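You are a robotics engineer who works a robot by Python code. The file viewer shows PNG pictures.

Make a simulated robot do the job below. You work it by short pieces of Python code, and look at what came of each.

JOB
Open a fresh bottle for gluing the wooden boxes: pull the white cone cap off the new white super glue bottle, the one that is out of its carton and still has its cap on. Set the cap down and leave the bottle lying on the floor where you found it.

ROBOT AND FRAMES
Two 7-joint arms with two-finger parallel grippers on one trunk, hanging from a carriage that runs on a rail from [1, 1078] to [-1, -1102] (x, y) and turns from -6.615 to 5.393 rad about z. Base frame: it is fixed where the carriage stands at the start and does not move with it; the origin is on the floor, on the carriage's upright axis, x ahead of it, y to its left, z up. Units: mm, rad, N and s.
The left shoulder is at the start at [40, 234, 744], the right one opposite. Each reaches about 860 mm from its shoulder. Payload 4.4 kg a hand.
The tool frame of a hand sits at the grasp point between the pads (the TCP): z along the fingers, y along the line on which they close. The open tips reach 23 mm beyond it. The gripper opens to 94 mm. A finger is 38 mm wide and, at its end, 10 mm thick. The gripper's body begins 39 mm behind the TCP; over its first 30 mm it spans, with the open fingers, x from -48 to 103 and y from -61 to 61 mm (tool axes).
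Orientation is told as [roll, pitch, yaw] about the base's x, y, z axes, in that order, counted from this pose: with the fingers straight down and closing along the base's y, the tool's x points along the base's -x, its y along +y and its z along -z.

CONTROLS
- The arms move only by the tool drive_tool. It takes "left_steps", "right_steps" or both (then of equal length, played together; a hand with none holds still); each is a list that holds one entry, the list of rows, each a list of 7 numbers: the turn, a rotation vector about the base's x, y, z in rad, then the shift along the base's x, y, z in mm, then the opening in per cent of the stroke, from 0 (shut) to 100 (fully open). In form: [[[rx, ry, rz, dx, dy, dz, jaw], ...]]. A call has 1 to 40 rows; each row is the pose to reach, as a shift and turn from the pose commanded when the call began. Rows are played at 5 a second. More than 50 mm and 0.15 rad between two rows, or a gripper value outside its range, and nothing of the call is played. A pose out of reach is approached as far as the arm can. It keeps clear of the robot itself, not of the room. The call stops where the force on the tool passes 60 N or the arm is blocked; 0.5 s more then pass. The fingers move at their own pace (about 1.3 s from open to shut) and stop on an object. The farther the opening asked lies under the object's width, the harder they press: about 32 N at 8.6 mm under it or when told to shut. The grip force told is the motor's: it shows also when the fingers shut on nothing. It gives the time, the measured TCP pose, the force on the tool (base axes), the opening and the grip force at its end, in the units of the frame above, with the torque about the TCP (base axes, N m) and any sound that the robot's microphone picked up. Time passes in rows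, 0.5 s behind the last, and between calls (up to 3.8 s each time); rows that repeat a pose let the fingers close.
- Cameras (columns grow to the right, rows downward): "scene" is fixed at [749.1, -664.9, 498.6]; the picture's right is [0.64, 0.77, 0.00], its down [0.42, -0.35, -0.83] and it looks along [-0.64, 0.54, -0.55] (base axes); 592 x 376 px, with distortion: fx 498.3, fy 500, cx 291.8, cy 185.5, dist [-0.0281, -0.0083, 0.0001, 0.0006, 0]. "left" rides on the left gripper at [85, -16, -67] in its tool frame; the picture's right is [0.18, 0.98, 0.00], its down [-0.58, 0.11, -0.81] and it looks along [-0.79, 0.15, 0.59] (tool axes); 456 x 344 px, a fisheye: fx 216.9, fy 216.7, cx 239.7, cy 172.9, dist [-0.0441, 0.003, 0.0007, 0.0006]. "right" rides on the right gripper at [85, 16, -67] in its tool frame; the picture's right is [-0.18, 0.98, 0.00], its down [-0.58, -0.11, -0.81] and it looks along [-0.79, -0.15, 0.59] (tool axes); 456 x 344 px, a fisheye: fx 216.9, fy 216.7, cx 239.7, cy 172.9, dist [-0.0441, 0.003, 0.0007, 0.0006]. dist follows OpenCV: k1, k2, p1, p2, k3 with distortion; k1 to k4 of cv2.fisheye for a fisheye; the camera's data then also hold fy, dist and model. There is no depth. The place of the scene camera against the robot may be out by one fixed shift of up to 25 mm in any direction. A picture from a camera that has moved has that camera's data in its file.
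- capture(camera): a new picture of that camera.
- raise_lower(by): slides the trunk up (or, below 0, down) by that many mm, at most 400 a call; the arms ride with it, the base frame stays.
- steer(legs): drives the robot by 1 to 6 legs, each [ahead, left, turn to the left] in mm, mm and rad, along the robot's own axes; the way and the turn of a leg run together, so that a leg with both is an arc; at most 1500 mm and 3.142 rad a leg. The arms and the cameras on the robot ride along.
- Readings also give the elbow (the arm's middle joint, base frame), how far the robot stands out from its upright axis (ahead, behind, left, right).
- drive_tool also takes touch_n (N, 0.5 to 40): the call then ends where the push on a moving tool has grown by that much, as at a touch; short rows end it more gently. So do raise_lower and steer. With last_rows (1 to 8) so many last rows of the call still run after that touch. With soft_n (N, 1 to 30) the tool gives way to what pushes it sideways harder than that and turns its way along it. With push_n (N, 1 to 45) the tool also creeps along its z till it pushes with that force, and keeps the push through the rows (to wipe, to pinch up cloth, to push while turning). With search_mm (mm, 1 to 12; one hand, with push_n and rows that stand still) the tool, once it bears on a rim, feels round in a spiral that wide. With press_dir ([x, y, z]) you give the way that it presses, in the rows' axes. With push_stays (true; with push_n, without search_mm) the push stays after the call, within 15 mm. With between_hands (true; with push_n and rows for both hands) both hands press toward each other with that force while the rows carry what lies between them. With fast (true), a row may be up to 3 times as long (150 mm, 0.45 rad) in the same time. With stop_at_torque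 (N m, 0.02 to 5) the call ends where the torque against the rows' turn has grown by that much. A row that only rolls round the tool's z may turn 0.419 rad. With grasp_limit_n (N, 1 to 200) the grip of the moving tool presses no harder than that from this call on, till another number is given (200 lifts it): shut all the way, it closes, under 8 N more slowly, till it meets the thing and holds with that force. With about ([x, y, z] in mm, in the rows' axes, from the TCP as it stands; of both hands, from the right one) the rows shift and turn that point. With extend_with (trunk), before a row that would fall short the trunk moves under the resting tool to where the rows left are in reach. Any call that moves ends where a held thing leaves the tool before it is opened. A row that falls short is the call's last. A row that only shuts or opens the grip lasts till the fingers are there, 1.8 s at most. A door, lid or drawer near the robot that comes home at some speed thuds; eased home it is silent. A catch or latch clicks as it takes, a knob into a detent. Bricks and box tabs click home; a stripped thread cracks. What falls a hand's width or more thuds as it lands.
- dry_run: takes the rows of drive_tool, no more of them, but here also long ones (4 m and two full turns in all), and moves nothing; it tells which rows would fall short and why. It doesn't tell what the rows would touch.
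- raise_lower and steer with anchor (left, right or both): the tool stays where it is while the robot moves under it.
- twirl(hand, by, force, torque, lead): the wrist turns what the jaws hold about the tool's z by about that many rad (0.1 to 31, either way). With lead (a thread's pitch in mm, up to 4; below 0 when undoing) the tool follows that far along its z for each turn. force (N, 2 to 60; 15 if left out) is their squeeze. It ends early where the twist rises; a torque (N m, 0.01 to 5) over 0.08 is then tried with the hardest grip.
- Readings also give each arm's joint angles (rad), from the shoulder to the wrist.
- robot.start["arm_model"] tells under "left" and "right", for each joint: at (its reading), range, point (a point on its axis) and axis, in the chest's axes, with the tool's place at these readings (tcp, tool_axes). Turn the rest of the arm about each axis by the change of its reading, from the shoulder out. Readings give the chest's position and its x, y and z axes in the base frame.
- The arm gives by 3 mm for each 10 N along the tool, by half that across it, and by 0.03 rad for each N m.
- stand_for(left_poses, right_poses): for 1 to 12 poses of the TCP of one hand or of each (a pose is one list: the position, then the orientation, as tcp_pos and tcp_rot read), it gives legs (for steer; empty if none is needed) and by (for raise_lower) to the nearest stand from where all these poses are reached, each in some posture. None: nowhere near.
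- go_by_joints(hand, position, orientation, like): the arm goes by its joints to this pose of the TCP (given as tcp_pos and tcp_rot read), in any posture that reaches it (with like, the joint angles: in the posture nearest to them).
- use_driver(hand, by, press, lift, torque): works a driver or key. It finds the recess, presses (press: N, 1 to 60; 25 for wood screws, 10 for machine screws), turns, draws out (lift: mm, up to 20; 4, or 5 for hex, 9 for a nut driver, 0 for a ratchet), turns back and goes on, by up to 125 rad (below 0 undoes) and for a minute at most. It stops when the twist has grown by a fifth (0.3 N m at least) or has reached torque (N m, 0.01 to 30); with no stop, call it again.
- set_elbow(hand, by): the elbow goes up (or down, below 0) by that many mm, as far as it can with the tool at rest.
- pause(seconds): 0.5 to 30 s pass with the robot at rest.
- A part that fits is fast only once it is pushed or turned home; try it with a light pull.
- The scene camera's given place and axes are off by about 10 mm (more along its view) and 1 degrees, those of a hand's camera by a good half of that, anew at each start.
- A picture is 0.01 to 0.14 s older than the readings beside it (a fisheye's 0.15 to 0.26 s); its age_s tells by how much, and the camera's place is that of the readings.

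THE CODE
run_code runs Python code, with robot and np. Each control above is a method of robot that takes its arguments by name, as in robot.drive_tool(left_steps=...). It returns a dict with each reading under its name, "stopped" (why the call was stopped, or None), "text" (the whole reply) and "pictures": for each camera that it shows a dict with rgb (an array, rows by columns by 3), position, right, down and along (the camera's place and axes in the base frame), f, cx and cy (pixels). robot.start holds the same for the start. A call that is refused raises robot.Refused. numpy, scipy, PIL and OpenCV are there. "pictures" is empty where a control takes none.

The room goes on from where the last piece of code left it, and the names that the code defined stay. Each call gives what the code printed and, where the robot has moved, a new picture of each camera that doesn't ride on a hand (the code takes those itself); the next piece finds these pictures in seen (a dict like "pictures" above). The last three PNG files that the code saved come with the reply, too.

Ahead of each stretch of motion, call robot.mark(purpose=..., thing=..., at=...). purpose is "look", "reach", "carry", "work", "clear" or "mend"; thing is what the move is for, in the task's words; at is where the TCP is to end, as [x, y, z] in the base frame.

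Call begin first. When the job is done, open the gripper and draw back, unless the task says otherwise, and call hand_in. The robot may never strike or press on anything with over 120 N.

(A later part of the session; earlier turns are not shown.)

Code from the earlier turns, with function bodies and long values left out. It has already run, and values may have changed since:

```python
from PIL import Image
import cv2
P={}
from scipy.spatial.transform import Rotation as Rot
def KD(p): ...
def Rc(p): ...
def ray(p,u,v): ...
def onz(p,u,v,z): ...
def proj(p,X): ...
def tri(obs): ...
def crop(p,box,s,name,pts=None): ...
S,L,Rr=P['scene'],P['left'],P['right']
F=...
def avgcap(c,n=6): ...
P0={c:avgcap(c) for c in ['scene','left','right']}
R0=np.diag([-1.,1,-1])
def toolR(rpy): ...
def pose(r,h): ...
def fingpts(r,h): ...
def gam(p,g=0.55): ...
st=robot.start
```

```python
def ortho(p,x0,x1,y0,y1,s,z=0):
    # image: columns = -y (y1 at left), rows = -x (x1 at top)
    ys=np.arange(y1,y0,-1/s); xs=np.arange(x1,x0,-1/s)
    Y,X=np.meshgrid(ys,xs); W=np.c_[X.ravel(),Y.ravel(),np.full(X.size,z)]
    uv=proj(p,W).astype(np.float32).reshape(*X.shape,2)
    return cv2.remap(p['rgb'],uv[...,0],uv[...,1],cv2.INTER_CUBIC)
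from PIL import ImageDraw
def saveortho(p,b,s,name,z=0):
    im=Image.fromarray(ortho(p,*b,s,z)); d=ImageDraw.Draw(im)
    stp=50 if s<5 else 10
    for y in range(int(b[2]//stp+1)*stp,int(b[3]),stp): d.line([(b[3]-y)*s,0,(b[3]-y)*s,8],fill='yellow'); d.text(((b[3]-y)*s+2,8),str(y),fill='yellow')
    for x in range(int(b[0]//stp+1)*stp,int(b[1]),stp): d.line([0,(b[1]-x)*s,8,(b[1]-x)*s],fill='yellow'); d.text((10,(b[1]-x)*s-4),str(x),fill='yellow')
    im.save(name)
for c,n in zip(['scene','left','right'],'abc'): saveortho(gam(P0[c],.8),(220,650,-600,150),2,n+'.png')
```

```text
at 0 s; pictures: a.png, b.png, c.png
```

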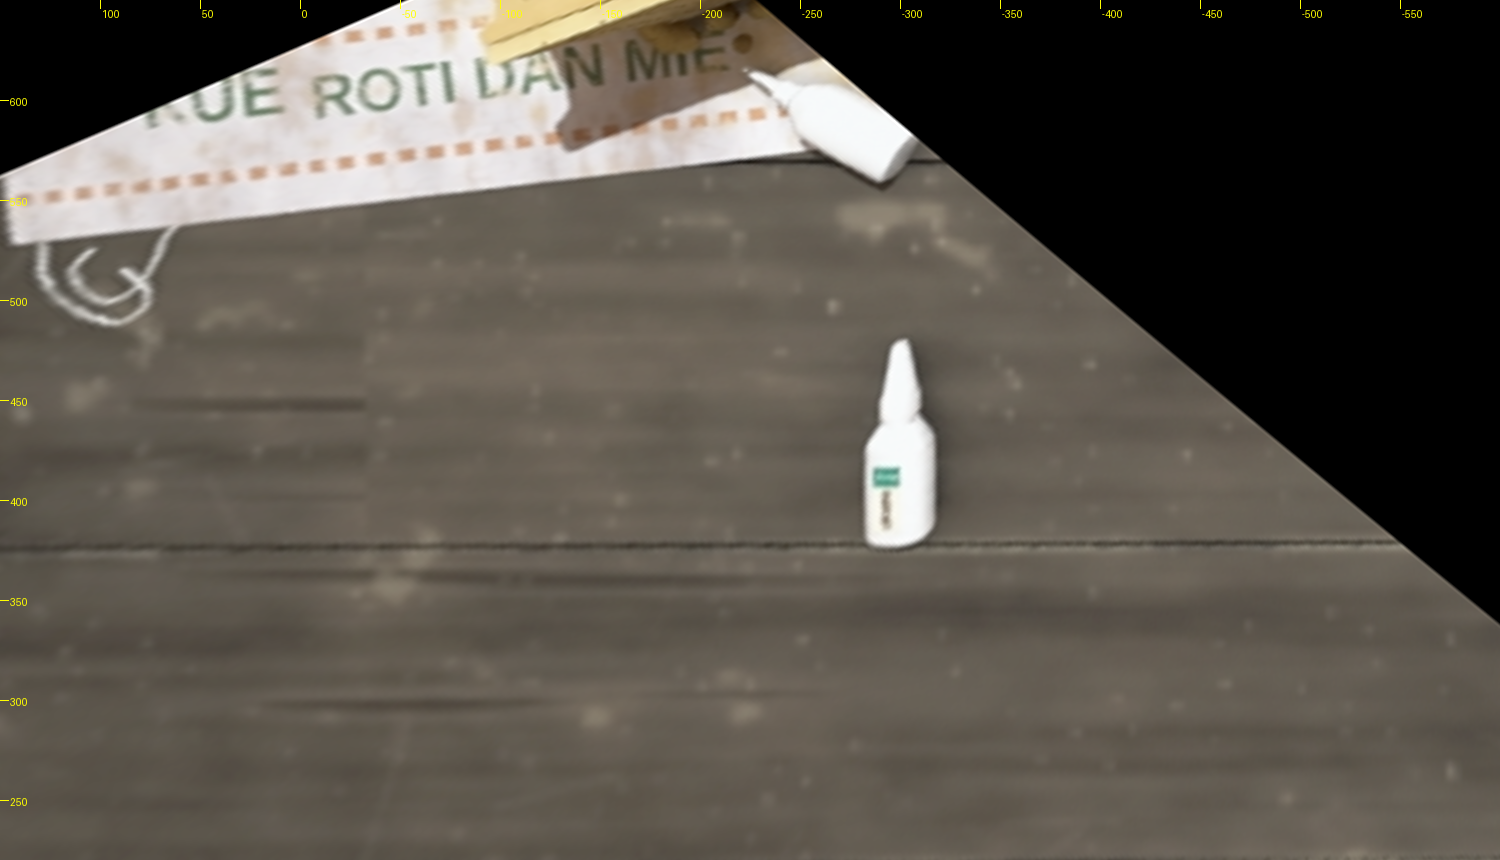

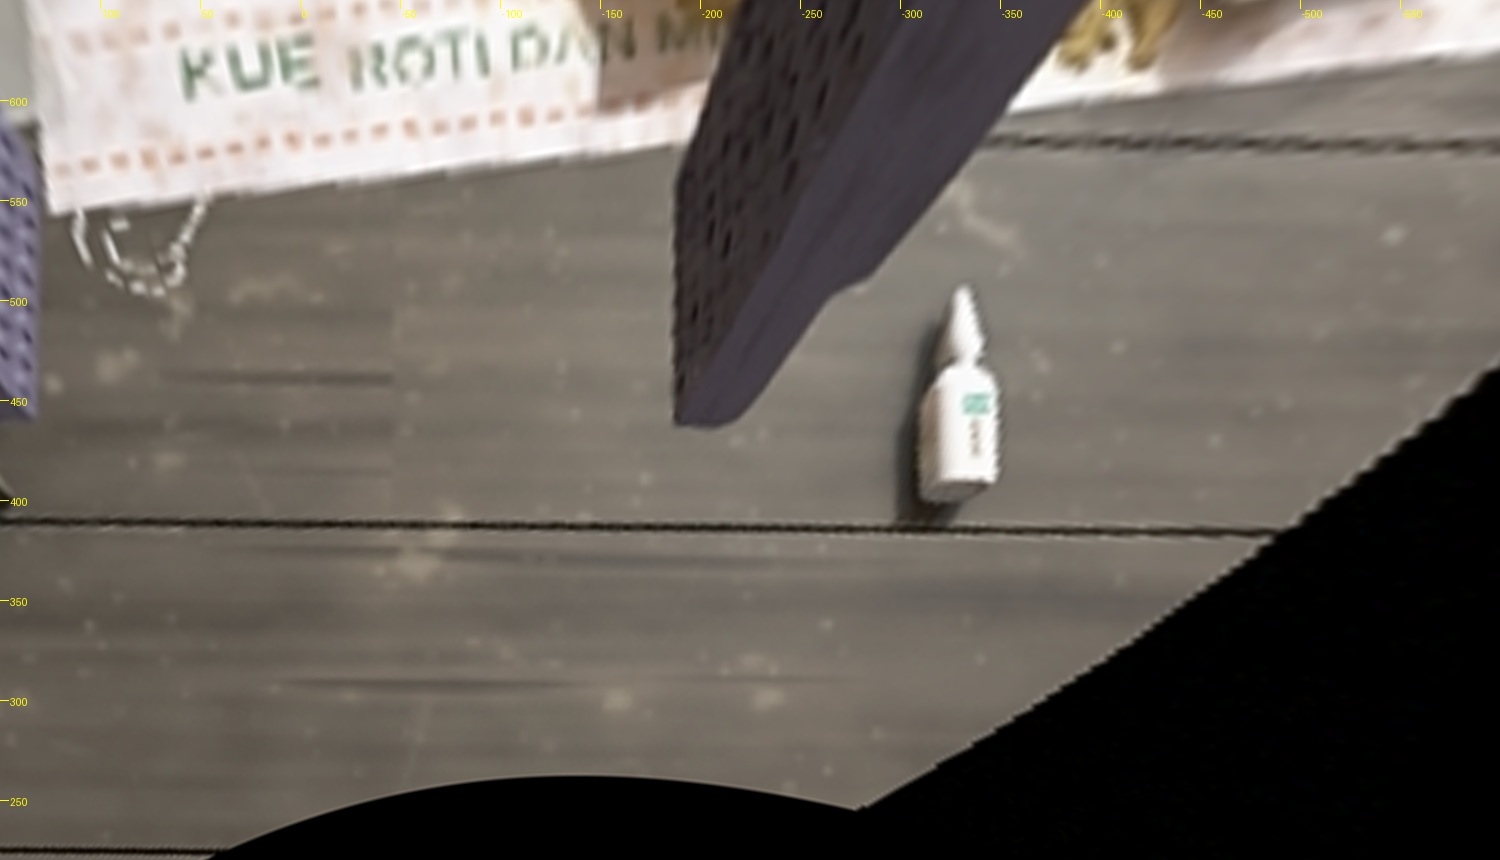

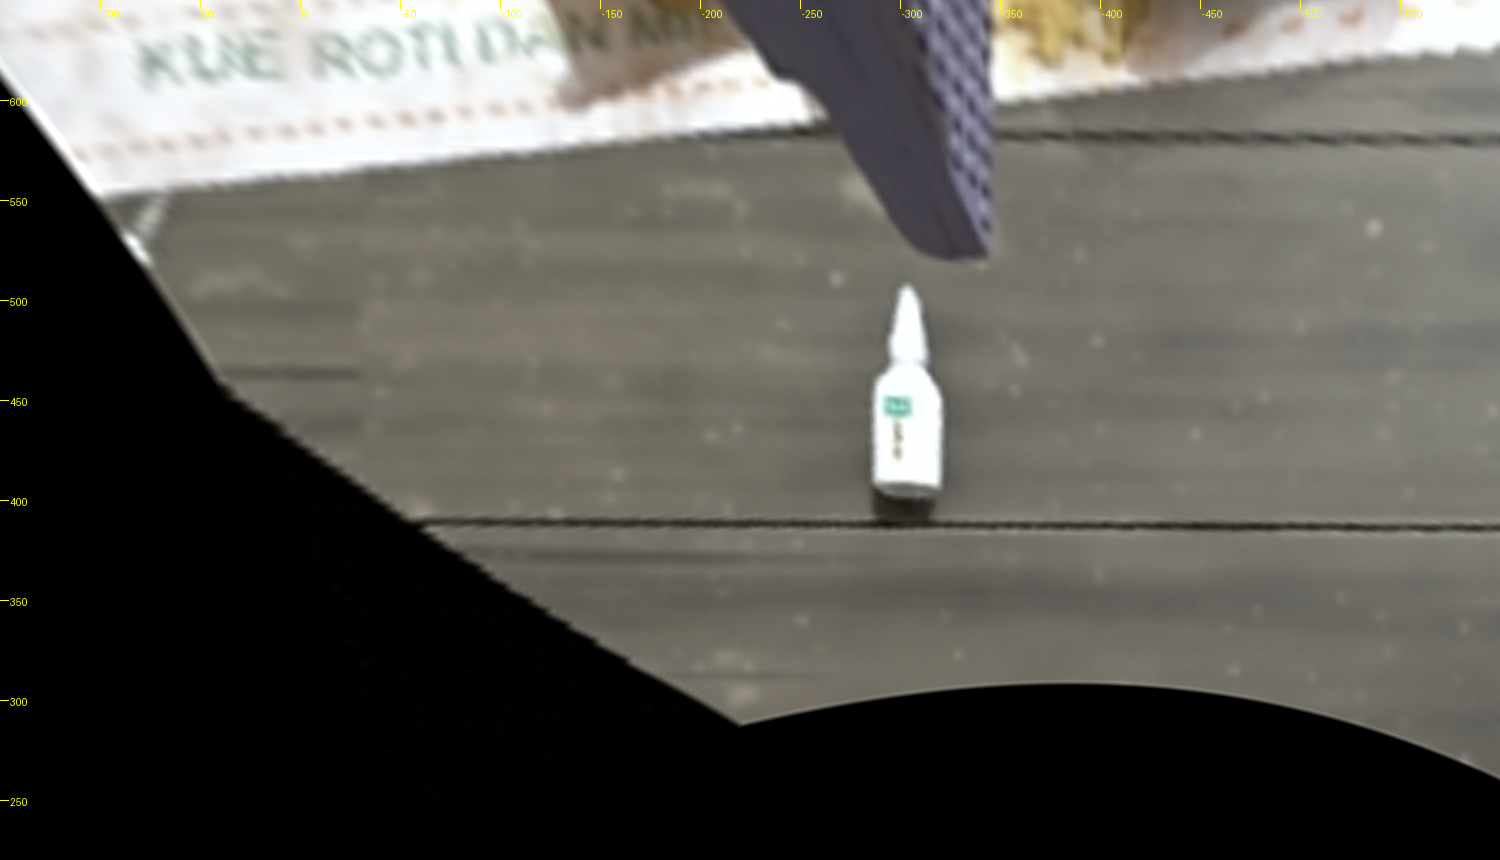

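```python
from scipy.optimize import least_squares
def hp(im,s):
    g=np.log(cv2.cvtColor(im,cv2.COLOR_RGB2GRAY).astype(np.float32)+10)
    return cv2.GaussianBlur(g,(0,0),1.0*s)-cv2.GaussianBlur(g,(0,0),5*s)
def match(pa,pb,b,s=2,half=18,srch=26,step=18,thr=0.72,excl=((375,520,-360,-270),)):
    ia,ib=ortho(pa,*b,s),ortho(pb,*b,s); A,B=hp(ia,s),hp(ib,s); out=[]
    h,q=int(half*s),int(srch*s)
    for r in range(h+q,A.shape[0]-h-q,int(step*s)):
        for c in range(h+q,A.shape[1]-h-q,int(step*s)):
            x,y=b[1]-r/s,b[3]-c/s
            if any(e[0]-half<x<e[1]+half and e[2]-half<y<e[3]+half for e in excl): continue
            if ia[r-h:r+h+1,c-h:c+h+1].max(2).min()<3: continue
            T=A[r-h:r+h+1,c-h:c+h+1]
            M=cv2.matchTemplate(B[r-h-q:r+h+q+1,c-h-q:c+h+q+1],T,cv2.TM_CCOEFF_NORMED)
            i,j=np.unravel_index(M.argmax(),M.shape)
            if M[i,j]<thr or min(i,j)<1 or max(i,j)>=2*q: continue
            M2=M.copy(); k=int(4*s); M2[max(i-k,0):i+k+1,max(j-k,0):j+k+1]=-1
            if M2.max()>M[i,j]-0.1: continue
            di=.5*(M[i-1,j]-M[i+1,j])/(M[i-1,j]-2*M[i,j]+M[i+1,j]); dj=.5*(M[i,j-1]-M[i,j+1])/(M[i,j-1]-2*M[i,j]+M[i,j+1])
            x2,y2=x-(i+di-q)/s,y-(j+dj-q)/s
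            out.append((proj(pa,[x,y,0])[0],proj(pb,[x2,y2,0])[0]))
    return out
def view(c,p,r):
    v=dict(p); v['cam']=c
    if c!='scene': v['t'],v['R']=pose(r,c)
    return v
IDX={'scene':0,'left':6,'right':12}
def cor(v,x):
    i=IDX[v['cam']]; q=dict(v); R=Rc(v)
    q['position']=np.array(v['position'])+R@x[i:i+3]
    R2=R@Rot.from_rotvec(x[i+3:i+6]).as_matrix(); q['right'],q['down'],q['along']=R2.T
    return q
V0={c:view(c,P0[c],st) for c in P0}
pairs=[]
for a,b_ in [('scene','left'),('scene','right'),('left','right')]:
    m=match(V0[a],V0[b_],(200,680,-650,200)); print(a,b_,len(m)); pairs.append((V0[a],V0[b_],m))
def camrays(v,uv): return np.array([Rc(v).T@ray(v,*u) for u in uv])
def prep(va,vb,m): return (va,vb,camrays(va,[k[0] for k in m]),camrays(vb,[k[1] for k in m]))
PP=[prep(*p) for p in pairs]
# gripper features in tool frame: (side, kind)
def gpt(x,s,kind,g=47):
    hw,zt,sx,sz,y1,y2=x[18:24]
    return {'near':[hw,s*g,zt],'far':[-hw,s*g,zt],'s1':[sx,s*y1,sz],'s2':[sx,s*y2,sz],'b1':[-sx,s*y1,sz],'b2':[-sx,s*y2,sz]}[kind]
def px(x0,y0,s,X,Y): return (x0+X/s-.5,y0+Y/s-.5)
G=[]
for s,k,X,Y in [(-1,'near',428,86),(-1,'far',461,322),(1,'near',1321,217),(1,'far',1189,410),(-1,'s2',229,764),(-1,'s1',519,820),(1,'s1',1266,856),(1,'s2',1480,840)]: G.append((V0['left'],pose(st,'left'),s,k,47,px(60,85,5,X,Y)))
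for s,k,X,Y in [(-1,'near',351,227),(-1,'far',474,414),(1,'near',1234,104),(1,'far',1203,336),(-1,'s2',184,832),(-1,'s1',381,853),(1,'s1',1090,843),(1,'s2',1390,797)]: G.append((V0['right'],pose(st,'right'),s,k,47,px(80,85,5,X,Y)))
for s,k,X,Y in [(-1,'far',373,819),(1,'far',968,590),(1,'near',835,500),(-1,'b2',353,343),(-1,'b1',482,301),(1,'b2',893,174)]: G.append((V0['scene'],pose(st,'right'),s,k,47,px(80,70,7,X,Y)))
def res(x,zsig=0.01):
    r=[]
    for va,vb,ra,rb in PP:
        Xs=[]
        for v,rr in((va,ra),(vb,rb)):
            q=cor(v,x); d=rr@Rc(q).T; Xs.append(q['position']+d*((x[24]-q['position'][2])/d[:,2])[:,None])
        r.append(((Xs[0]-Xs[1])[:,:2]/0.8).ravel())
    for v,(t,R),s,k,g,uv in G: r.append((proj(cor(v,x),t+R@np.array(gpt(x,s,k,g)))[0]-uv)/0.6)
    r+= [x[0:3]/12,x[3:6]/.015,x[6:9]/4,x[9:12]/.008,x[12:15]/4,x[15:18]/.008,[(x[18]-19)/1,(x[19]-22.5)/1,x[24]/zsig]]
    return np.concatenate(r)
x0=np.zeros(25); x0[18:24]=[19,22.5,28,-48,22,44]
np.set_printoptions(precision=3,suppress=True,linewidth=150)
for zs in (30,0.01):
    sol=least_squares(res,x0,args=(zs,),loss='soft_l1',x_scale='jac'); xc=sol.x
    print(zs,xc,sol.cost,np.median(abs(sol.fun)))
    for k,v in F.items():
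        o=[(cor(V0[c],xc),*uv) for c,uv in zip(('scene','left','right'),v)]
        print(k,*[np.round(x,1) for x in tri(o)])
```

```text
scene left 216
scene right 168
left right 184
30 [ 11.112   5.616 -15.269   0.001  -0.012   0.014   3.27   -2.281   2.5    -0.002   0.004  -0.005   0.742  -3.975   1.509  -0.005  -0.006  -0.007
  18.243  22.097  25.46  -49.422  21.944  39.98   -0.032] 1262.8406800215728 0.3419119696491002
tip [ 494.9 -314.2   10.9] [0.2 0.4 0.4]
label [ 433.6 -313.3   18.8] [0.6 0.6 0.2]
neck [ 459.1 -313.8   10.5] [1.4 1.4 0.8]
base [ 399.6 -313.5    8.5] [1.3 0.9 0.7]
0.01 [ 11.11    5.589 -15.278   0.001  -0.012   0.014   3.27   -2.26    2.48   -0.002   0.004  -0.005   0.743  -3.954   1.489  -0.005  -0.006  -0.007
  18.244  22.072  25.459 -49.45   21.946  39.982  -0.   ] 1262.841033839531 0.3420294491755982
tip [ 494.9 -314.2   10.9] [0.2 0.4 0.4]
label [ 433.6 -313.3   18.8] [0.6 0.6 0.2]
neck [ 459.1 -313.8   10.5] [1.4 1.4 0.8]
base [ 399.6 -313.5    8.6] [1.3 0.9 0.7]
at 0 s; pictures: none, as the robot has not moved
```

```python
def Rx(a): return Rot.from_rotvec([a,0,0]).as_matrix()
def Ry(a): return Rot.from_rotvec([0,a,0]).as_matrix()
def Rz(a): return Rot.from_rotvec([0,0,a]).as_matrix()
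def row(p0,p1,gap): return [*map(float,Rot.from_matrix(p1[1]@p0[1].T).as_rotvec()),*map(float,p1[0]-p0[0]),float(np.clip(gap/94*100,0,100))]
pr,pl=pose(st,'right'),pose(st,'left')
Gp=(np.array([421,-313.6,25.]),R0)
print(robot.dry_run(right_steps=[[row(pr,(Gp[0]+[0,0,50],R0),60),row(pr,Gp,60),row(pr,(Gp[0]-[0,0,5],R0),60)]])['text'])
for yaw,a,M in [(np.pi/2,.7,[400,-200,130]),(1.3,.7,[380,-220,130]),(np.pi/2,.7,[380,-150,130])]:
    Rm=Rz(yaw)@Ry(-a)@R0; tm=np.array(M,float); ax=-Rm[:,0]
    capb=tm+Rm@np.array([-38,0,15.5])
    Rl=Rz(yaw-np.pi/2)@Rx(-(np.pi/2-a))@R0
    tl=capb+ax*24
    print(ax,Rl[:,2],tl)
    d=robot.dry_run(right_steps=[[row(pr,Gp,60),row(pr,(tm,Rm),28),row(pr,(tm,Rm),28)]],left_steps=[[row(pl,pl,94),row(pl,(tl+ax*60,Rl),40),row(pl,(tl,Rl),40)]])
    print(d['text'])
print(d.keys())
for T in ([400,-130,24],[400,-60,24],[360,-100,24]):
    print(T,robot.dry_run(left_steps=[[row(pl,(np.array(T,float),R0),30)]])['text'])
```

```text
every row is in reach
[0.    0.765 0.644] [ 0.    -0.765 -0.644] [ 400.    -142.594  158.086]
every row is in reach
[0.205 0.737 0.644] [-0.205 -0.737 -0.644] [ 395.356 -164.686  158.086]
every row is in reach
[0.    0.765 0.644] [ 0.    -0.765 -0.644] [380.    -92.594 158.086]
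every row is in reach
dict_keys(['stopped', 'text', 'every row is in reach', 'pictures'])
[400, -130, 24] left hand would fall short: row 1 (row 1: the arm would meet the robot's body; short by 69.0 mm and 0.0 rad; no clear posture reaches the last pose from here; with extend_with the robot looks for a place from which the rows are in reach)
[400, -60, 24] left hand would fall short: row 1 (row 1: the arm is stretched; short by 33.0 mm and 0.0 rad; no clear posture reaches the last pose from here; with extend_with the robot looks for a place from which the rows are in reach)
[360, -100, 24] left hand would fall short: row 1 (row 1: the arm would meet the robot's body; short by 42.0 mm and 0.0 rad; no clear posture reaches the last pose from here; with extend_with the robot looks for a place from which the rows are in reach)
at 0 s; pictures: scene
```

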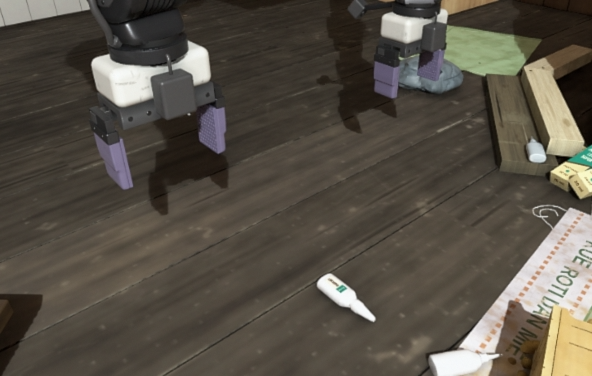

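```python
for T in ([350,20,22],[330,-10,22],[370,60,22]):
    print(T,robot.dry_run(left_steps=[[row(pl,(np.array(T,float),R0),30)]])['text'])
CMD={'left':(np.array([306.4,-49.8,219.1]),R0.copy()),'right':(np.array([346.1,-485.4,266.8]),R0.copy())}
def ease(u): return 0.5*u+0.5*(3*u*u-2*u**3) if False else (1-np.cos(np.pi*u))/2
def bez(pts,s):
    pts=[np.array(p,float) for p in pts]
    while len(pts)>1: pts=[(1-s)*a+s*b for a,b in zip(pts,pts[1:])]
    return pts[0]
def path(p0,p1,n,g0,g1,ctrl=(),rw=(0,1),gw=(0,1)):
    rv=Rot.from_matrix(p1[1]@p0[1].T).as_rotvec(); out=[]
    for i in range(1,n+1):
        u=i/n; s=ease(u); sr=ease(np.clip((u-rw[0])/(rw[1]-rw[0]),0,1)); sg=np.clip((u-gw[0])/(gw[1]-gw[0]),0,1)
        out.append(((bez([p0[0],*ctrl,p1[0]],s),Rot.from_rotvec(rv*sr).as_matrix()@p0[1]),g0+(g1-g0)*sg))
    return out
def rows(h,pa): return [[row(CMD[h],p,g) for p,g in pa]]
def show(r):
    print('stopped',r['stopped'],'t',r['time_s'])
    for h in('left','right'):
        if h+'_tcp_pos' in r: print(h,*[r.get(h+'_'+k) for k in('tcp_pos','tcp_rot','wrist_force','torque','finger_gap','grasp_force','elbow')])
def go(left=None,right=None,dry=False,**kw):
    global last
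    a={}
    if left: a['left_steps']=rows('left',left)
    if right: a['right_steps']=rows('right',right)
    if dry: return robot.dry_run(**a)['text']
    r=robot.drive_tool(**a,**kw); last=r
    for h,pa in(('left',left),('right',right)):
        if pa: CMD[h]=pa[-1][0] if not r['stopped'] else pose(r,h)
    show(r); return r
pre=(np.array([421,-313.6,65.]),R0)
pa=path(CMD['right'],pre,12,94,54,ctrl=[[415,-325,190]],gw=(0,.7))
t=go(right=pa,dry=True); print(t)
if t.startswith('every'):
    robot.mark(purpose='reach',thing='new white super glue bottle',at=[421,-313.6,25])
    r=go(right=pa); print(r['text'])
    V1={c:view(c,avgcap(c,4),r) for c in('right','scene')}
    crop(V1['right'],(100,20,400,260),4,'a.png',proj(cor(V1['right'],xc),[[494.9,-314.2,10],[433.6,-313.3,18.8],[459,-313.8,10],[399.6,-313.5,9.5]]))
```

```text
[350, 20, 22] every row is in reach
[330, -10, 22] every row is in reach
[370, 60, 22] every row is in reach
every row is in reach
stopped None t 2.8
left [306.4, -49.7, 219.1] [-0.001, 0.001, 0.0] [-0.5, -0.8, 0.1] [-0.01, 0.01, 0.01] 94.0 0.1 [59.7, 163.8, 376.3]
right [422.1, -312.5, 64.7] [-0.003, 0.002, 0.0] [0.5, -0.2, -0.1] [-0.02, 0.01, -0.01] 53.5 0.0 [152.3, -351.9, 403.7]
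time_s: 2.8
left_tcp_pos: [306.4, -49.7, 219.1]
left_tcp_rot: [-0.001, 0.001, 0.0]
left_wrist_force: [-0.5, -0.8, 0.1]
left_torque: [-0.01, 0.01, 0.01]
left_finger_gap: 94.0
left_grasp_force: 0.1
left_joint angles: [-0.01, -0.134, -0.712, 1.606, -0.11, -1.686, 0.703]
left_elbow: [59.7, 163.8, 376.3]
right_tcp_pos: [422.1, -312.5, 64.7]
right_tcp_rot: [-0.003, 0.002, 0.0]
right_wrist_force: [0.5, -0.2, -0.1]
right_torque: [-0.02, 0.01, -0.01]
right_finger_gap: 53.5
right_grasp_force: 0.0
right_joint angles: [0.239, 0.363, -0.504, 0.977, 0.492, -1.079, 0.202]
right_elbow: [152.3, -351.9, 403.7]
right joints allow a turn about the tool's z of: [3.491, -3.665]
trunk travel left (down, up): [-41.0, 729.0]
robot x, y, heading: [0.9, -1.0, -0.0]
stands out: [471.0, 94.0, 299.0, 428.0]
chest position: [1.1, 0.5, 743.8]
chest axes: [[1.0, 0.0, 0.0], [0.0, 1.0, 0.0001], [0.0, -0.0001, 1.0]]
at 3 s; pictures: scene, a.png
```

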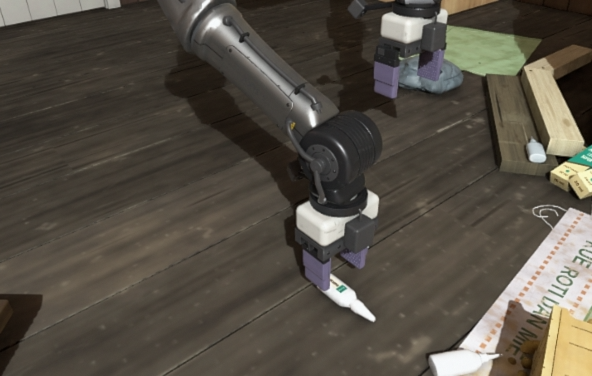

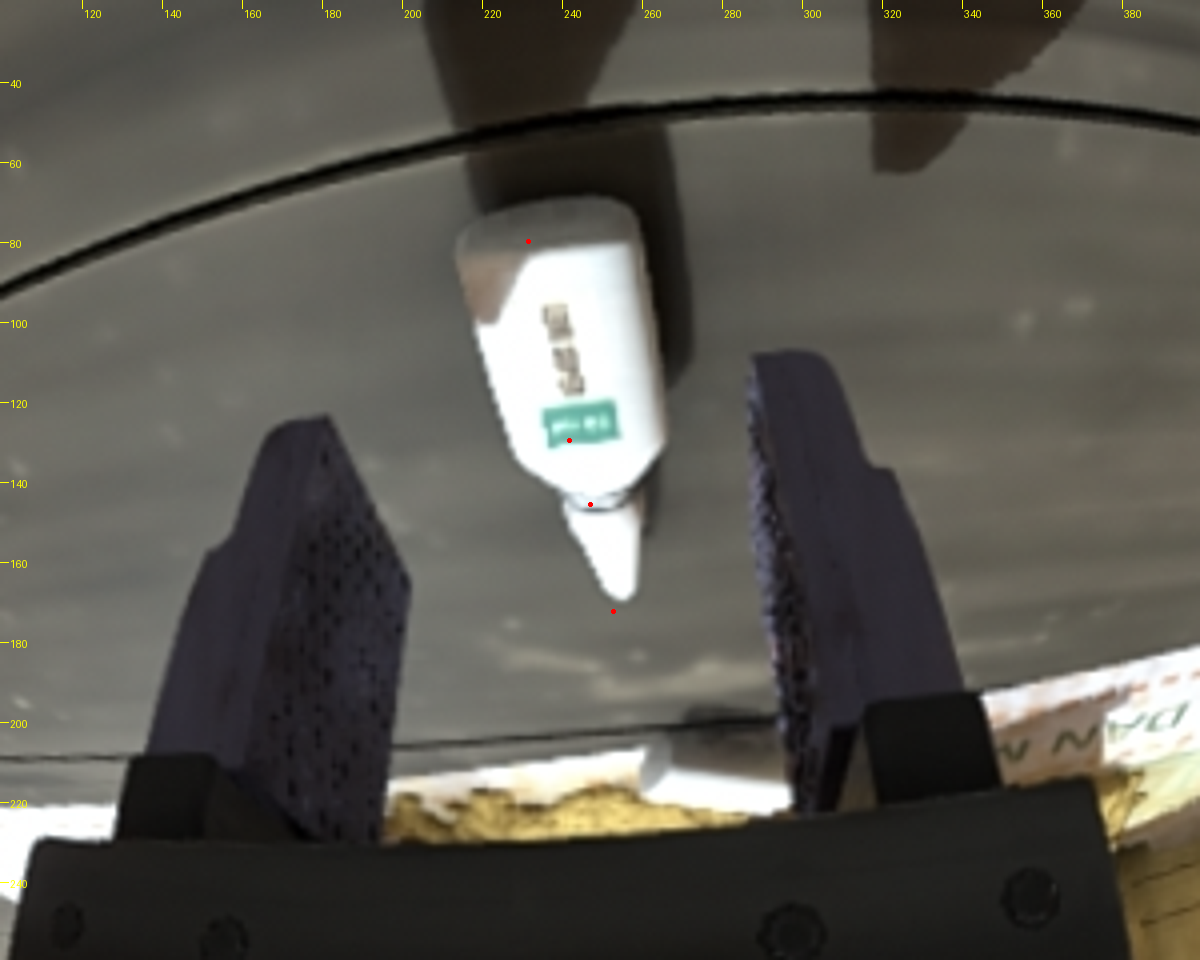

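```python
for a in ['scene','left','right']:
    m=match(V1['right'],V0[a],(280,680,-560,-60),excl=((375,520,-350,-280),)); print(a,len(m))
    if m: PP.append(prep(V1['right'],V0[a],m))
for s,k,X,Y in [(-1,'near',329,414),(-1,'far',413,582),(1,'near',751,354)]: G.append((V1['right'],pose(last,'right'),s,k,53.5/2,px(100,20,4,X,Y)))
sol=least_squares(res,xc,loss='cauchy',x_scale='jac'); xc=sol.x; print(xc,np.median(abs(sol.fun)))
F1={'tip':(623,596),'label':(581,423),'neck':(600,500),'base':(547,228)}
for k,v in F.items():
    o=[(cor(V0[c],xc),*uv) for c,uv in zip(('scene','left','right'),v)]+[(cor(V1['right'],xc),*px(100,20,4,*F1[k]))]
    print(k,*[np.round(x,1) for x in tri(o)],onz(*o[-1],19 if k=='label' else 9.5))
print(V1['right']['position'],Rc(V1['right']).T@V1['right']['R'],V1['right']['R'].T@(V1['right']['position']-V1['right']['t']))
print(Rc(V0['right']).T@V0['right']['R'],V0['right']['R'].T@(V0['right']['position']-V0['right']['t']))
saveortho(cor(V1['right'],xc),(380,510,-360,-270),8,'a.png',9.5)
```

```text
scene 71
left 47
right 75
[ 18.389   5.926 -23.071   0.001  -0.021   0.009   3.763  -1.276   1.173  -0.003   0.009  -0.011   0.116   2.447   0.247  -0.005  -0.004  -0.016
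  16.373  18.698  25.729 -51.034  21.307  39.188  -0.   ] 0.43633262533774086
tip [ 498.8 -313.4   11. ] [0.3 0.7 0.7 0.7] [ 500.063 -312.956    9.5  ]
label [ 437.  -313.1   19.3] [0.6 0.9 0.3 0.5] [ 437.436 -312.697   19.   ]
neck [ 463.1 -313.6   11.5] [1.5 1.4 0.7 1.4] [ 467.068 -313.608    9.5  ]
base [ 402.9 -313.4    8.9] [1.8 0.5 0.7 1.1] [ 403.331 -312.431    9.5  ]
[ 337.7 -296.4  130.7] [[-0.184  0.983 -0.002]
 [-0.582 -0.111 -0.805]
 [-0.792 -0.147  0.593]] [ 84.532  15.902 -65.879]
[[-0.182  0.983 -0.002]
 [-0.581 -0.109 -0.806]
 [-0.793 -0.146  0.591]] [ 84.     15.996 -68.048]
at 3 s; pictures: a.png
```

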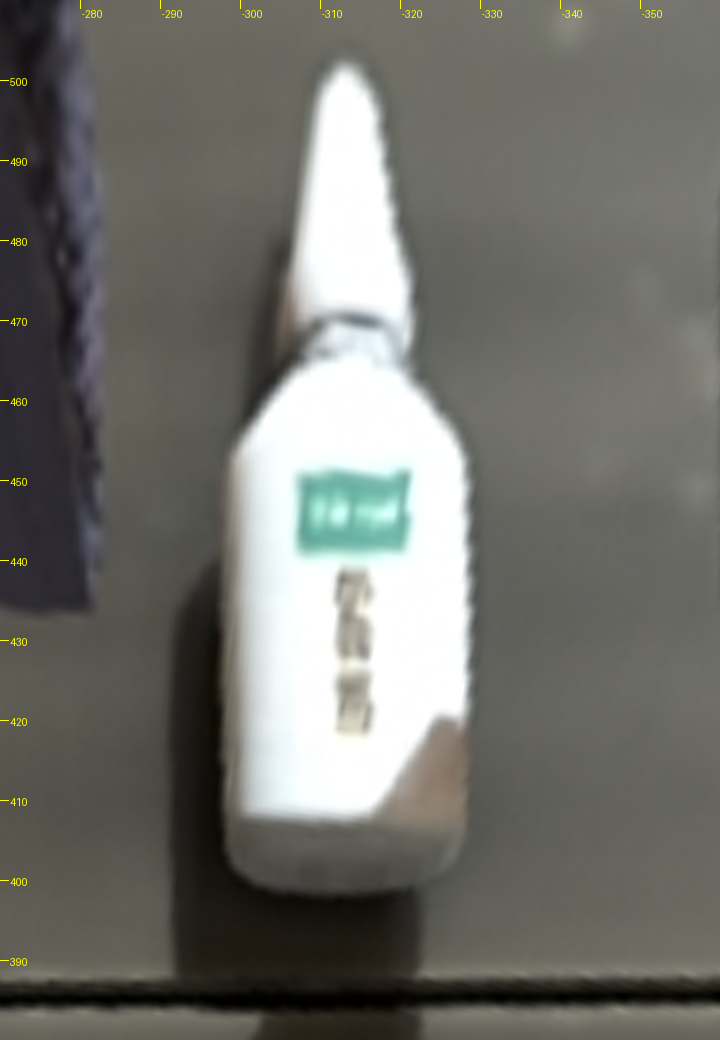

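```python
Gp=(np.array([421.5,-313.6,25.]),R0)
robot.mark(purpose='reach',thing='new white super glue bottle',at=Gp[0].tolist())
r=go(right=path(CMD['right'],Gp,5,54,54),touch_n=4)
if not r['stopped']:
    r=go(right=[(Gp,0)],grasp_limit_n=18)
V2={c:view(c,avgcap(c,4),r) for c in('right','scene','left')}; r2=r
crop(V2['right'],(130,60,370,250),5,'a.png')
crop(V2['scene'],(280,210,400,335),8,'b.png')
crop(V2['left'],(20,55,130,150),8,'c.png')
```

```text
stopped None t 5.0
left [306.5, -49.7, 219.1] [-0.001, 0.001, 0.0] [-0.2, 1.1, 1.2] [-0.01, 0.0, 0.01] 94.0 0.1 [59.7, 163.8, 376.3]
right [421.8, -311.9, 26.1] [-0.003, 0.002, 0.0] [0.9, 1.0, -1.1] [-0.02, 0.03, 0.01] 53.5 0.0 [178.6, -325.2, 407.1]
stopped None t 6.8
left [306.3, -49.8, 219.1] [-0.001, 0.001, 0.0] [-0.5, -0.5, 0.8] [-0.01, -0.02, 0.02] 94.0 0.1 [59.7, 163.8, 376.3]
right [421.5, -312.2, 26.0] [-0.003, 0.002, 0.0] [-0.5, 0.2, -0.1] [0.01, 0.0, 0.07] 27.7 18.4 [178.6, -325.2, 407.1]
at 7 s; pictures: scene, a.png, b.png, c.png
```

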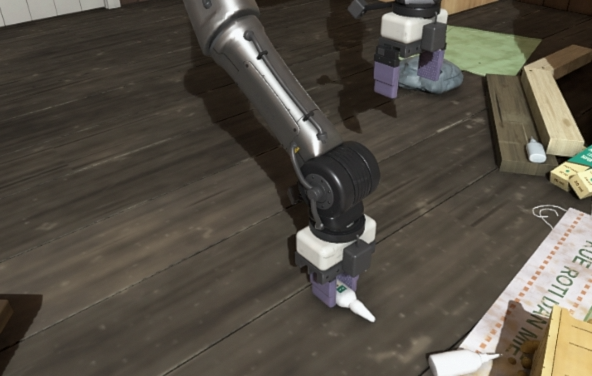

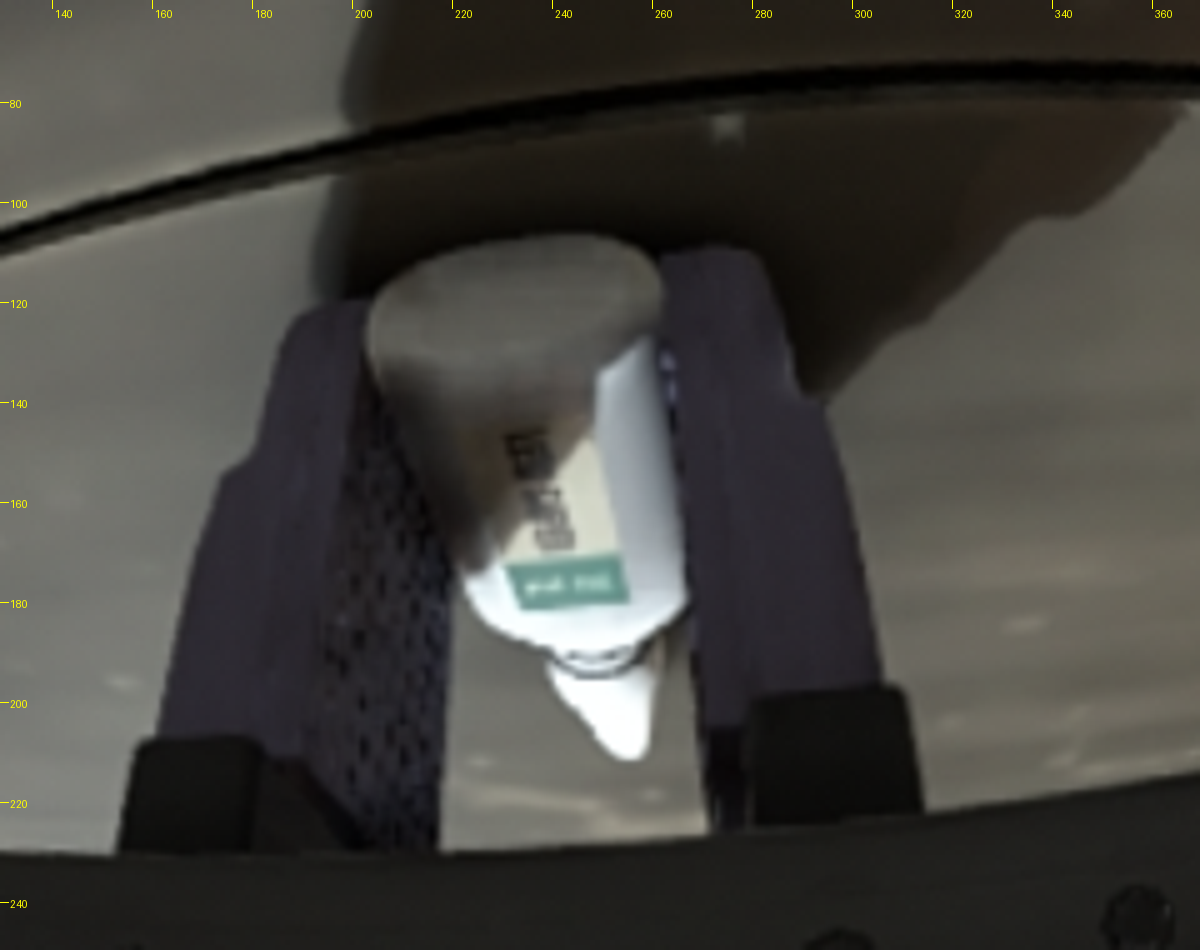

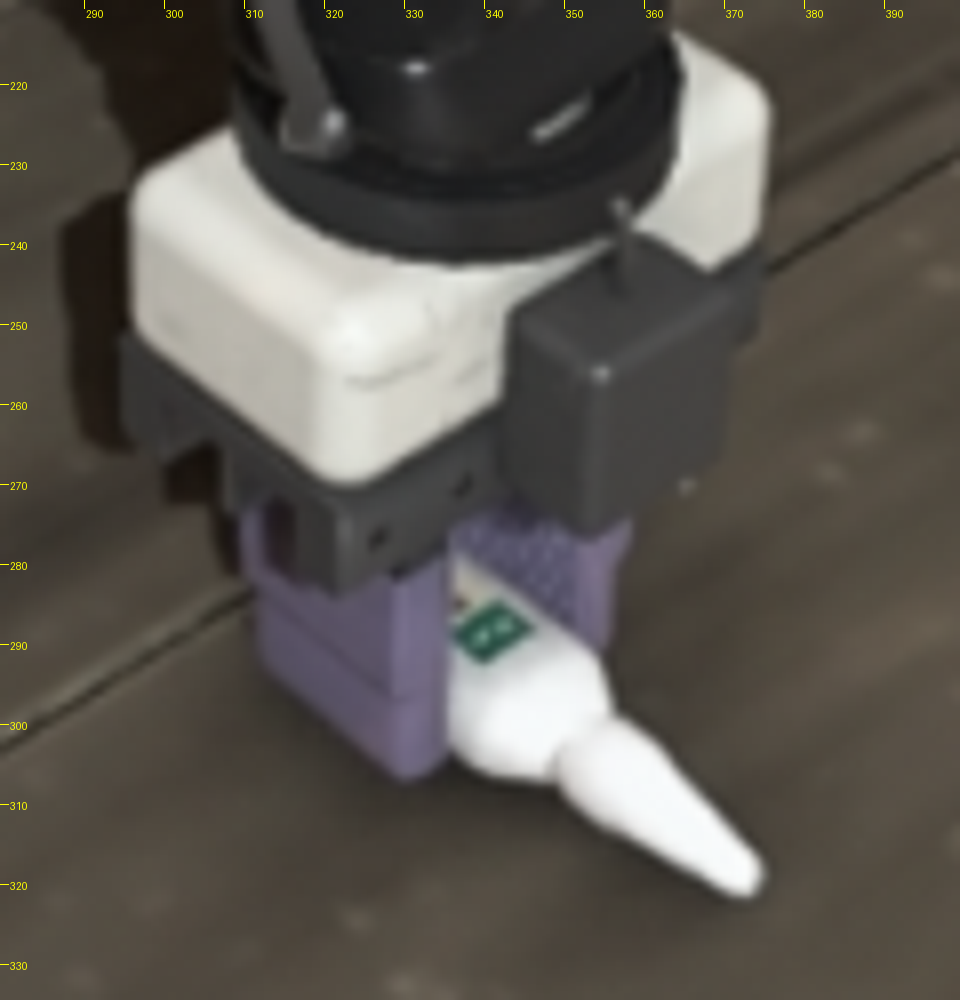

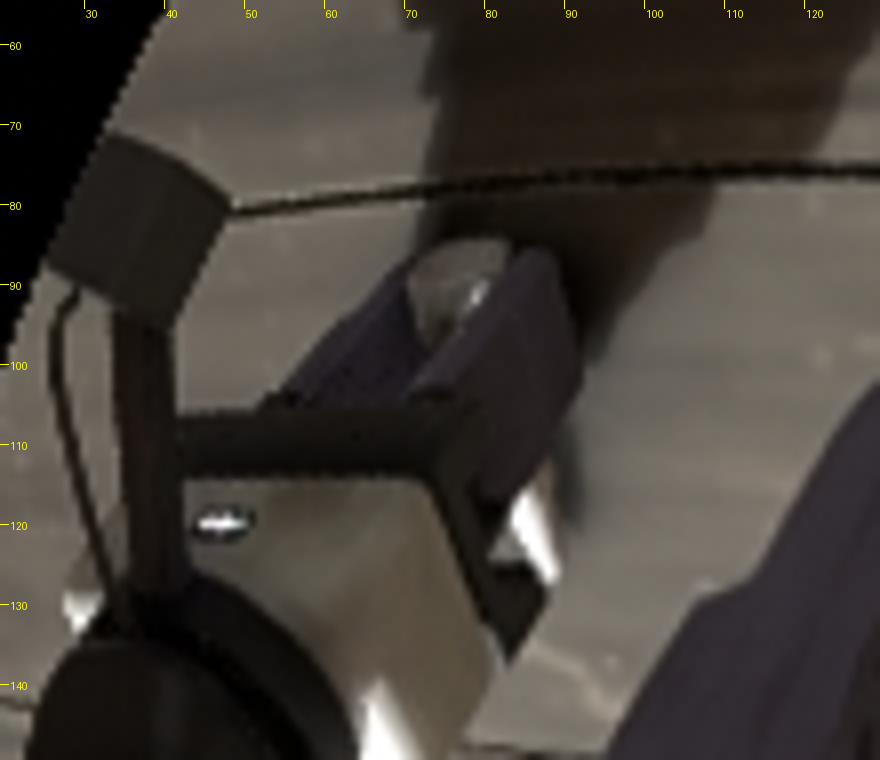

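```python
a=.7
Rm=Rz(np.pi/2)@Ry(-a)@R0; tm=np.array([390,-160,130.]); ax=-Rm[:,0]
capb=tm+Rm@np.array([-40.5,0,16.3]); Rl=Rx(-(np.pi/2-a))@R0
lpre=(capb+ax*72,Rl)
par=path(CMD['right'],(tm,Rm),21,0,0,ctrl=[Gp[0]+[0,0,95]],rw=(.09,1))
pal=path(CMD['left'],lpre,21,94,36,ctrl=[[370,-35,215]],rw=(.1,.95),gw=(.1,.7))
def maxstep(h,pa):
    ps=[CMD[h]]+[p for p,g in pa]
    return max(np.linalg.norm(a[0]-b[0]) for a,b in zip(ps,ps[1:])),max(Rot.from_matrix(a[1]@b[1].T).magnitude() for a,b in zip(ps,ps[1:]))
print(maxstep('right',par),maxstep('left',pal),[round(min((p[0]+p[1]@np.array([x,0,26]))[2] for x in(20,-77)),1) for p,g in par])
t=go(left=pal,right=par,dry=True); print(t)
if t.startswith('every'):
    robot.mark(purpose='carry',thing='new white super glue bottle',at=tm.tolist())
    r=go(left=pal,right=par); r3=r
    V3={c:view(c,avgcap(c,4),r) for c in('right','scene','left')}
    t_,R_=pose(r,'right'); pts=[t_+R_@np.array([x,0,16.3]) for x in(-40.5,-77)]
    crop(V3['right'],(130,60,370,250),5,'a.png',proj(cor(V3['right'],xc),pts))
    crop(V3['scene'],(340,70,500,200),7,'b.png',proj(cor(V3['scene'],xc),pts))
    crop(V3['left'],(130,20,370,240),5,'c.png',proj(cor(V3['left'],xc),pts))
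```

```text
(np.float64(15.806896615760701), 0.13864090050793976) (np.float64(7.077734829712361), 0.07626375346849401) [np.float64(0.1), np.float64(3.2), np.float64(8.1), np.float64(14.5), np.float64(22.1), np.float64(30.6), np.float64(39.4), np.float64(48.2), np.float64(56.8), np.float64(64.7), np.float64(71.9), np.float64(78.1), np.float64(83.3), np.float64(87.5), np.float64(90.7), np.float64(93.2), np.float64(94.9), np.float64(96.0), np.float64(96.7), np.float64(97.1), np.float64(97.2)]
every row is in reach
stopped None t 11.2
left [389.7, -63.4, 190.4] [-0.872, -0.001, 0.003] [0.8, 0.7, -0.5] [0.0, -0.01, -0.01] 35.6 0.1 [91.9, 177.4, 376.8]
right [390.0, -159.2, 129.5] [-0.003, -0.701, 1.574] [0.9, 0.1, -0.2] [0.01, 0.01, 0.01] 27.7 18.4 [130.6, -384.2, 411.5]
at 11 s; pictures: scene, a.png, b.png, c.png
```

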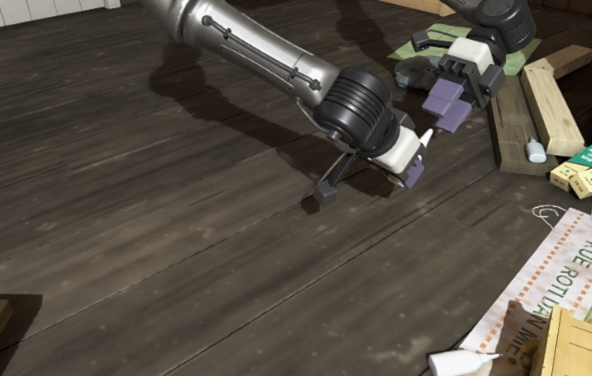

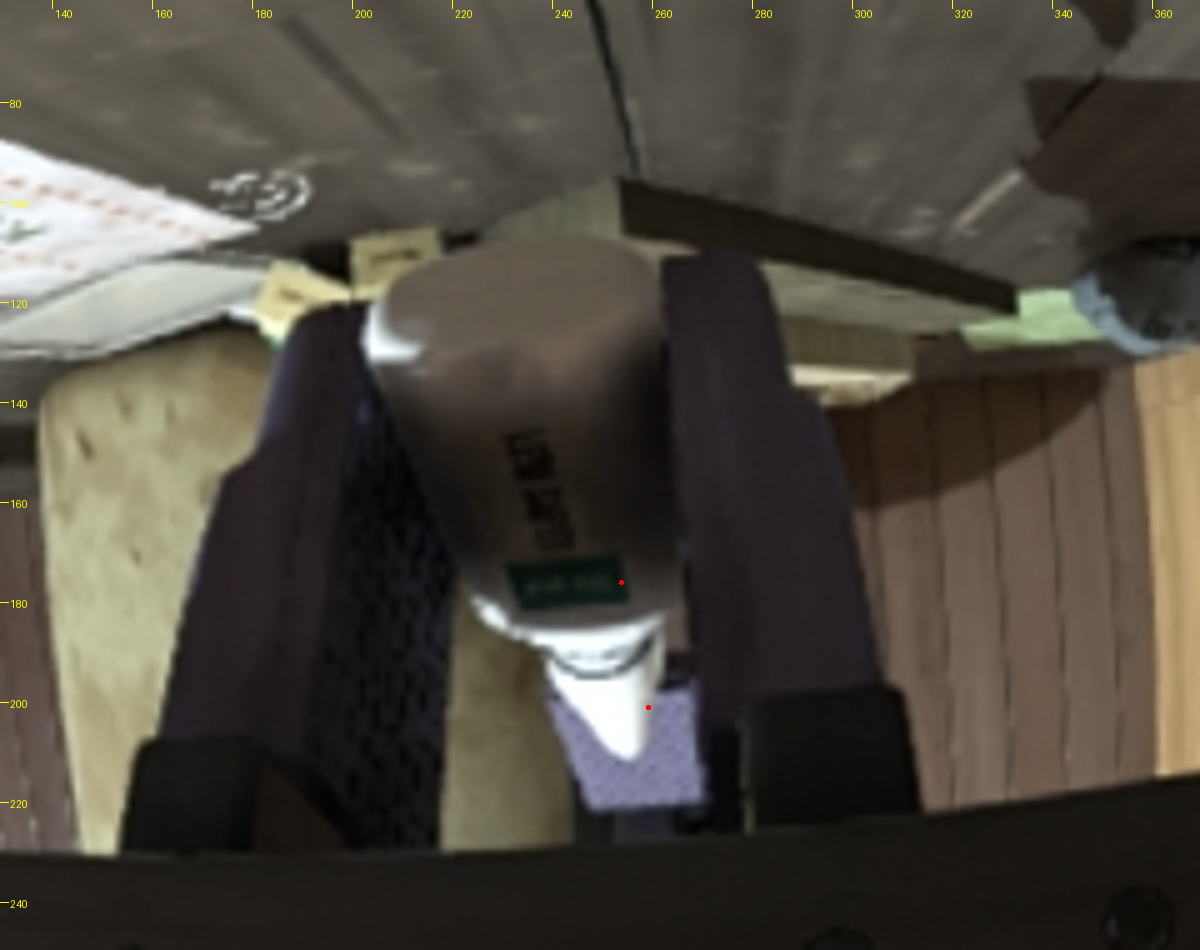

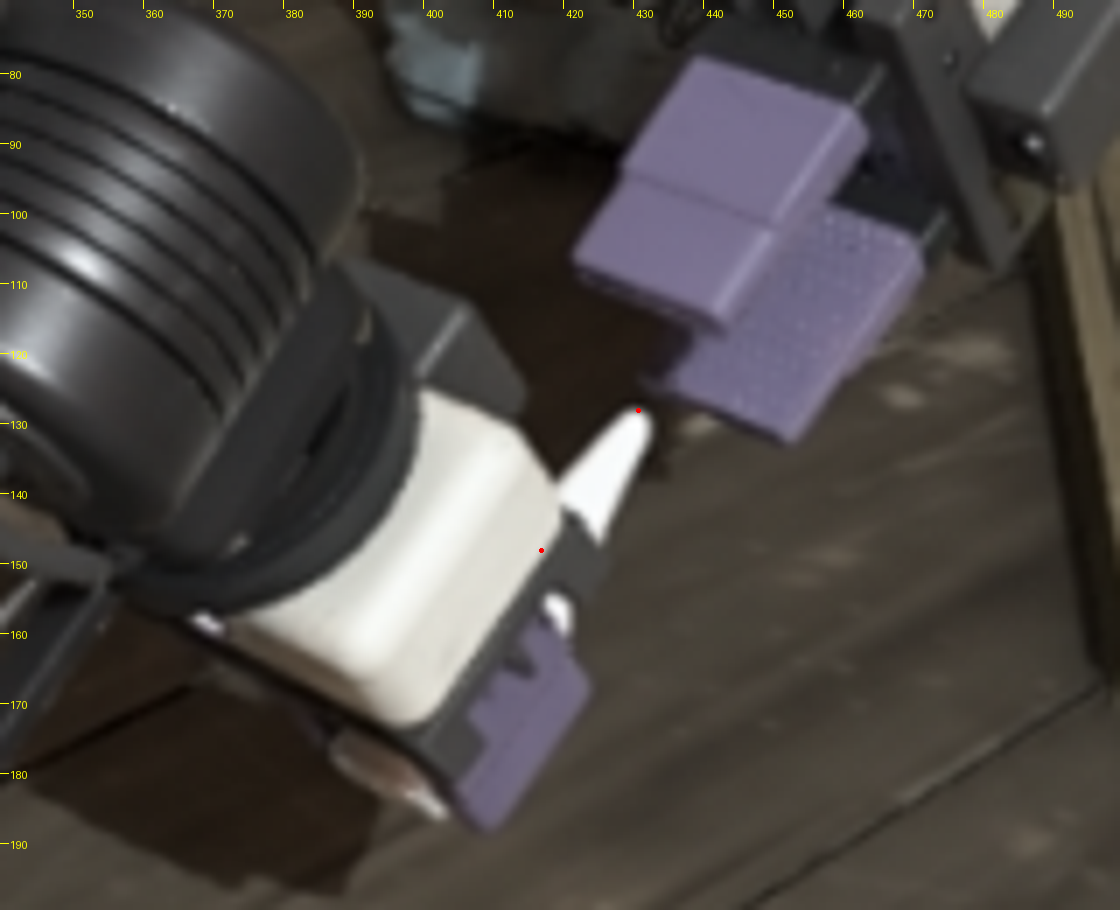

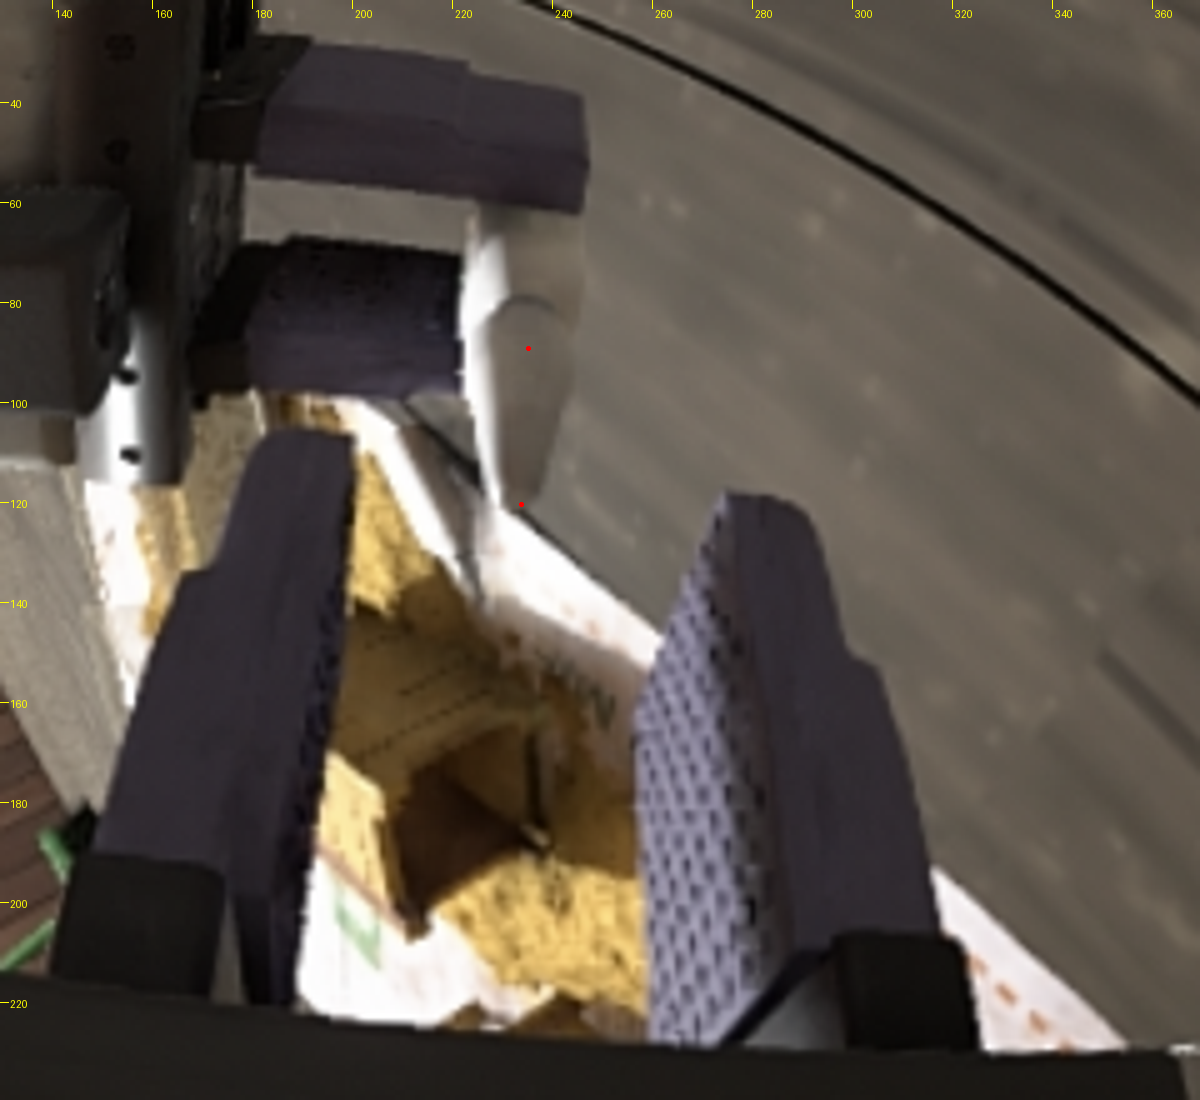

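```python
for n,v in [('r0',V0['right']),('r1',V1['right']),('r2',V2['right']),('r3',V3['right']),('l0',V0['left']),('l2',V2['left']),('l3',V3['left'])]:
    print(n,v['R'].T@(v['position']-v['t']),(Rc(v).T@v['R'])[2])
t_,R_=pose(r2,'right'); print(proj(cor(V2['right'],xc),[t_+R_@np.array([x,0,16.3]) for x in(-40.5,-77)]))
t_,R_=pose(r3,'right'); print(proj(cor(V3['right'],xc),[t_+R_@np.array([x,0,16.3]) for x in(-40.5,-77)]))
def fp(r,h,hw=19,zt=23):
    t,R=pose(r,h); g=r[h+'_finger_gap']/2
    return [t+R@np.array([x,s*g,zt]) for s in(-1,1) for x in(-hw,hw)]
ring=lambda x,rad:[t_+R_@np.array([x,rad*np.cos(k),16.3+rad*np.sin(k)]) for k in np.arange(0,6.28,.52)]
pts=fp(r3,'left')+fp(r3,'right')+ring(-40.5,8)+ring(-77,3.3)
crop(gam(V3['right'],.7),(170,90,330,240),7,'a.png',proj(cor(V3['right'],xc),pts))
crop(V3['scene'],(380,70,480,200),8,'b.png',proj(cor(V3['scene'],xc),pts))
crop(gam(V3['left'],.7),(165,20,315,180),7,'c.png',proj(cor(V3['left'],xc),pts))
```

```text
r0 [ 84.     15.996 -68.048] [-0.793 -0.146  0.591]
r1 [ 84.532  15.902 -65.879] [-0.792 -0.147  0.593]
r2 [ 83.433  14.901 -66.378] [-0.793 -0.147  0.59 ]
r3 [ 83.185  13.94  -68.549] [-0.791 -0.149  0.593]
l0 [ 83.568 -15.368 -67.601] [-0.792  0.149  0.591]
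l2 [ 83.568 -15.368 -67.601] [-0.792  0.149  0.591]
l3 [ 83.021 -15.291 -67.117] [-0.792  0.147  0.593]
[[251.88  178.308]
 [257.618 202.846]]
[[253.712 176.058]
 [259.237 200.978]]
at 11 s; pictures: a.png, b.png, c.png
```

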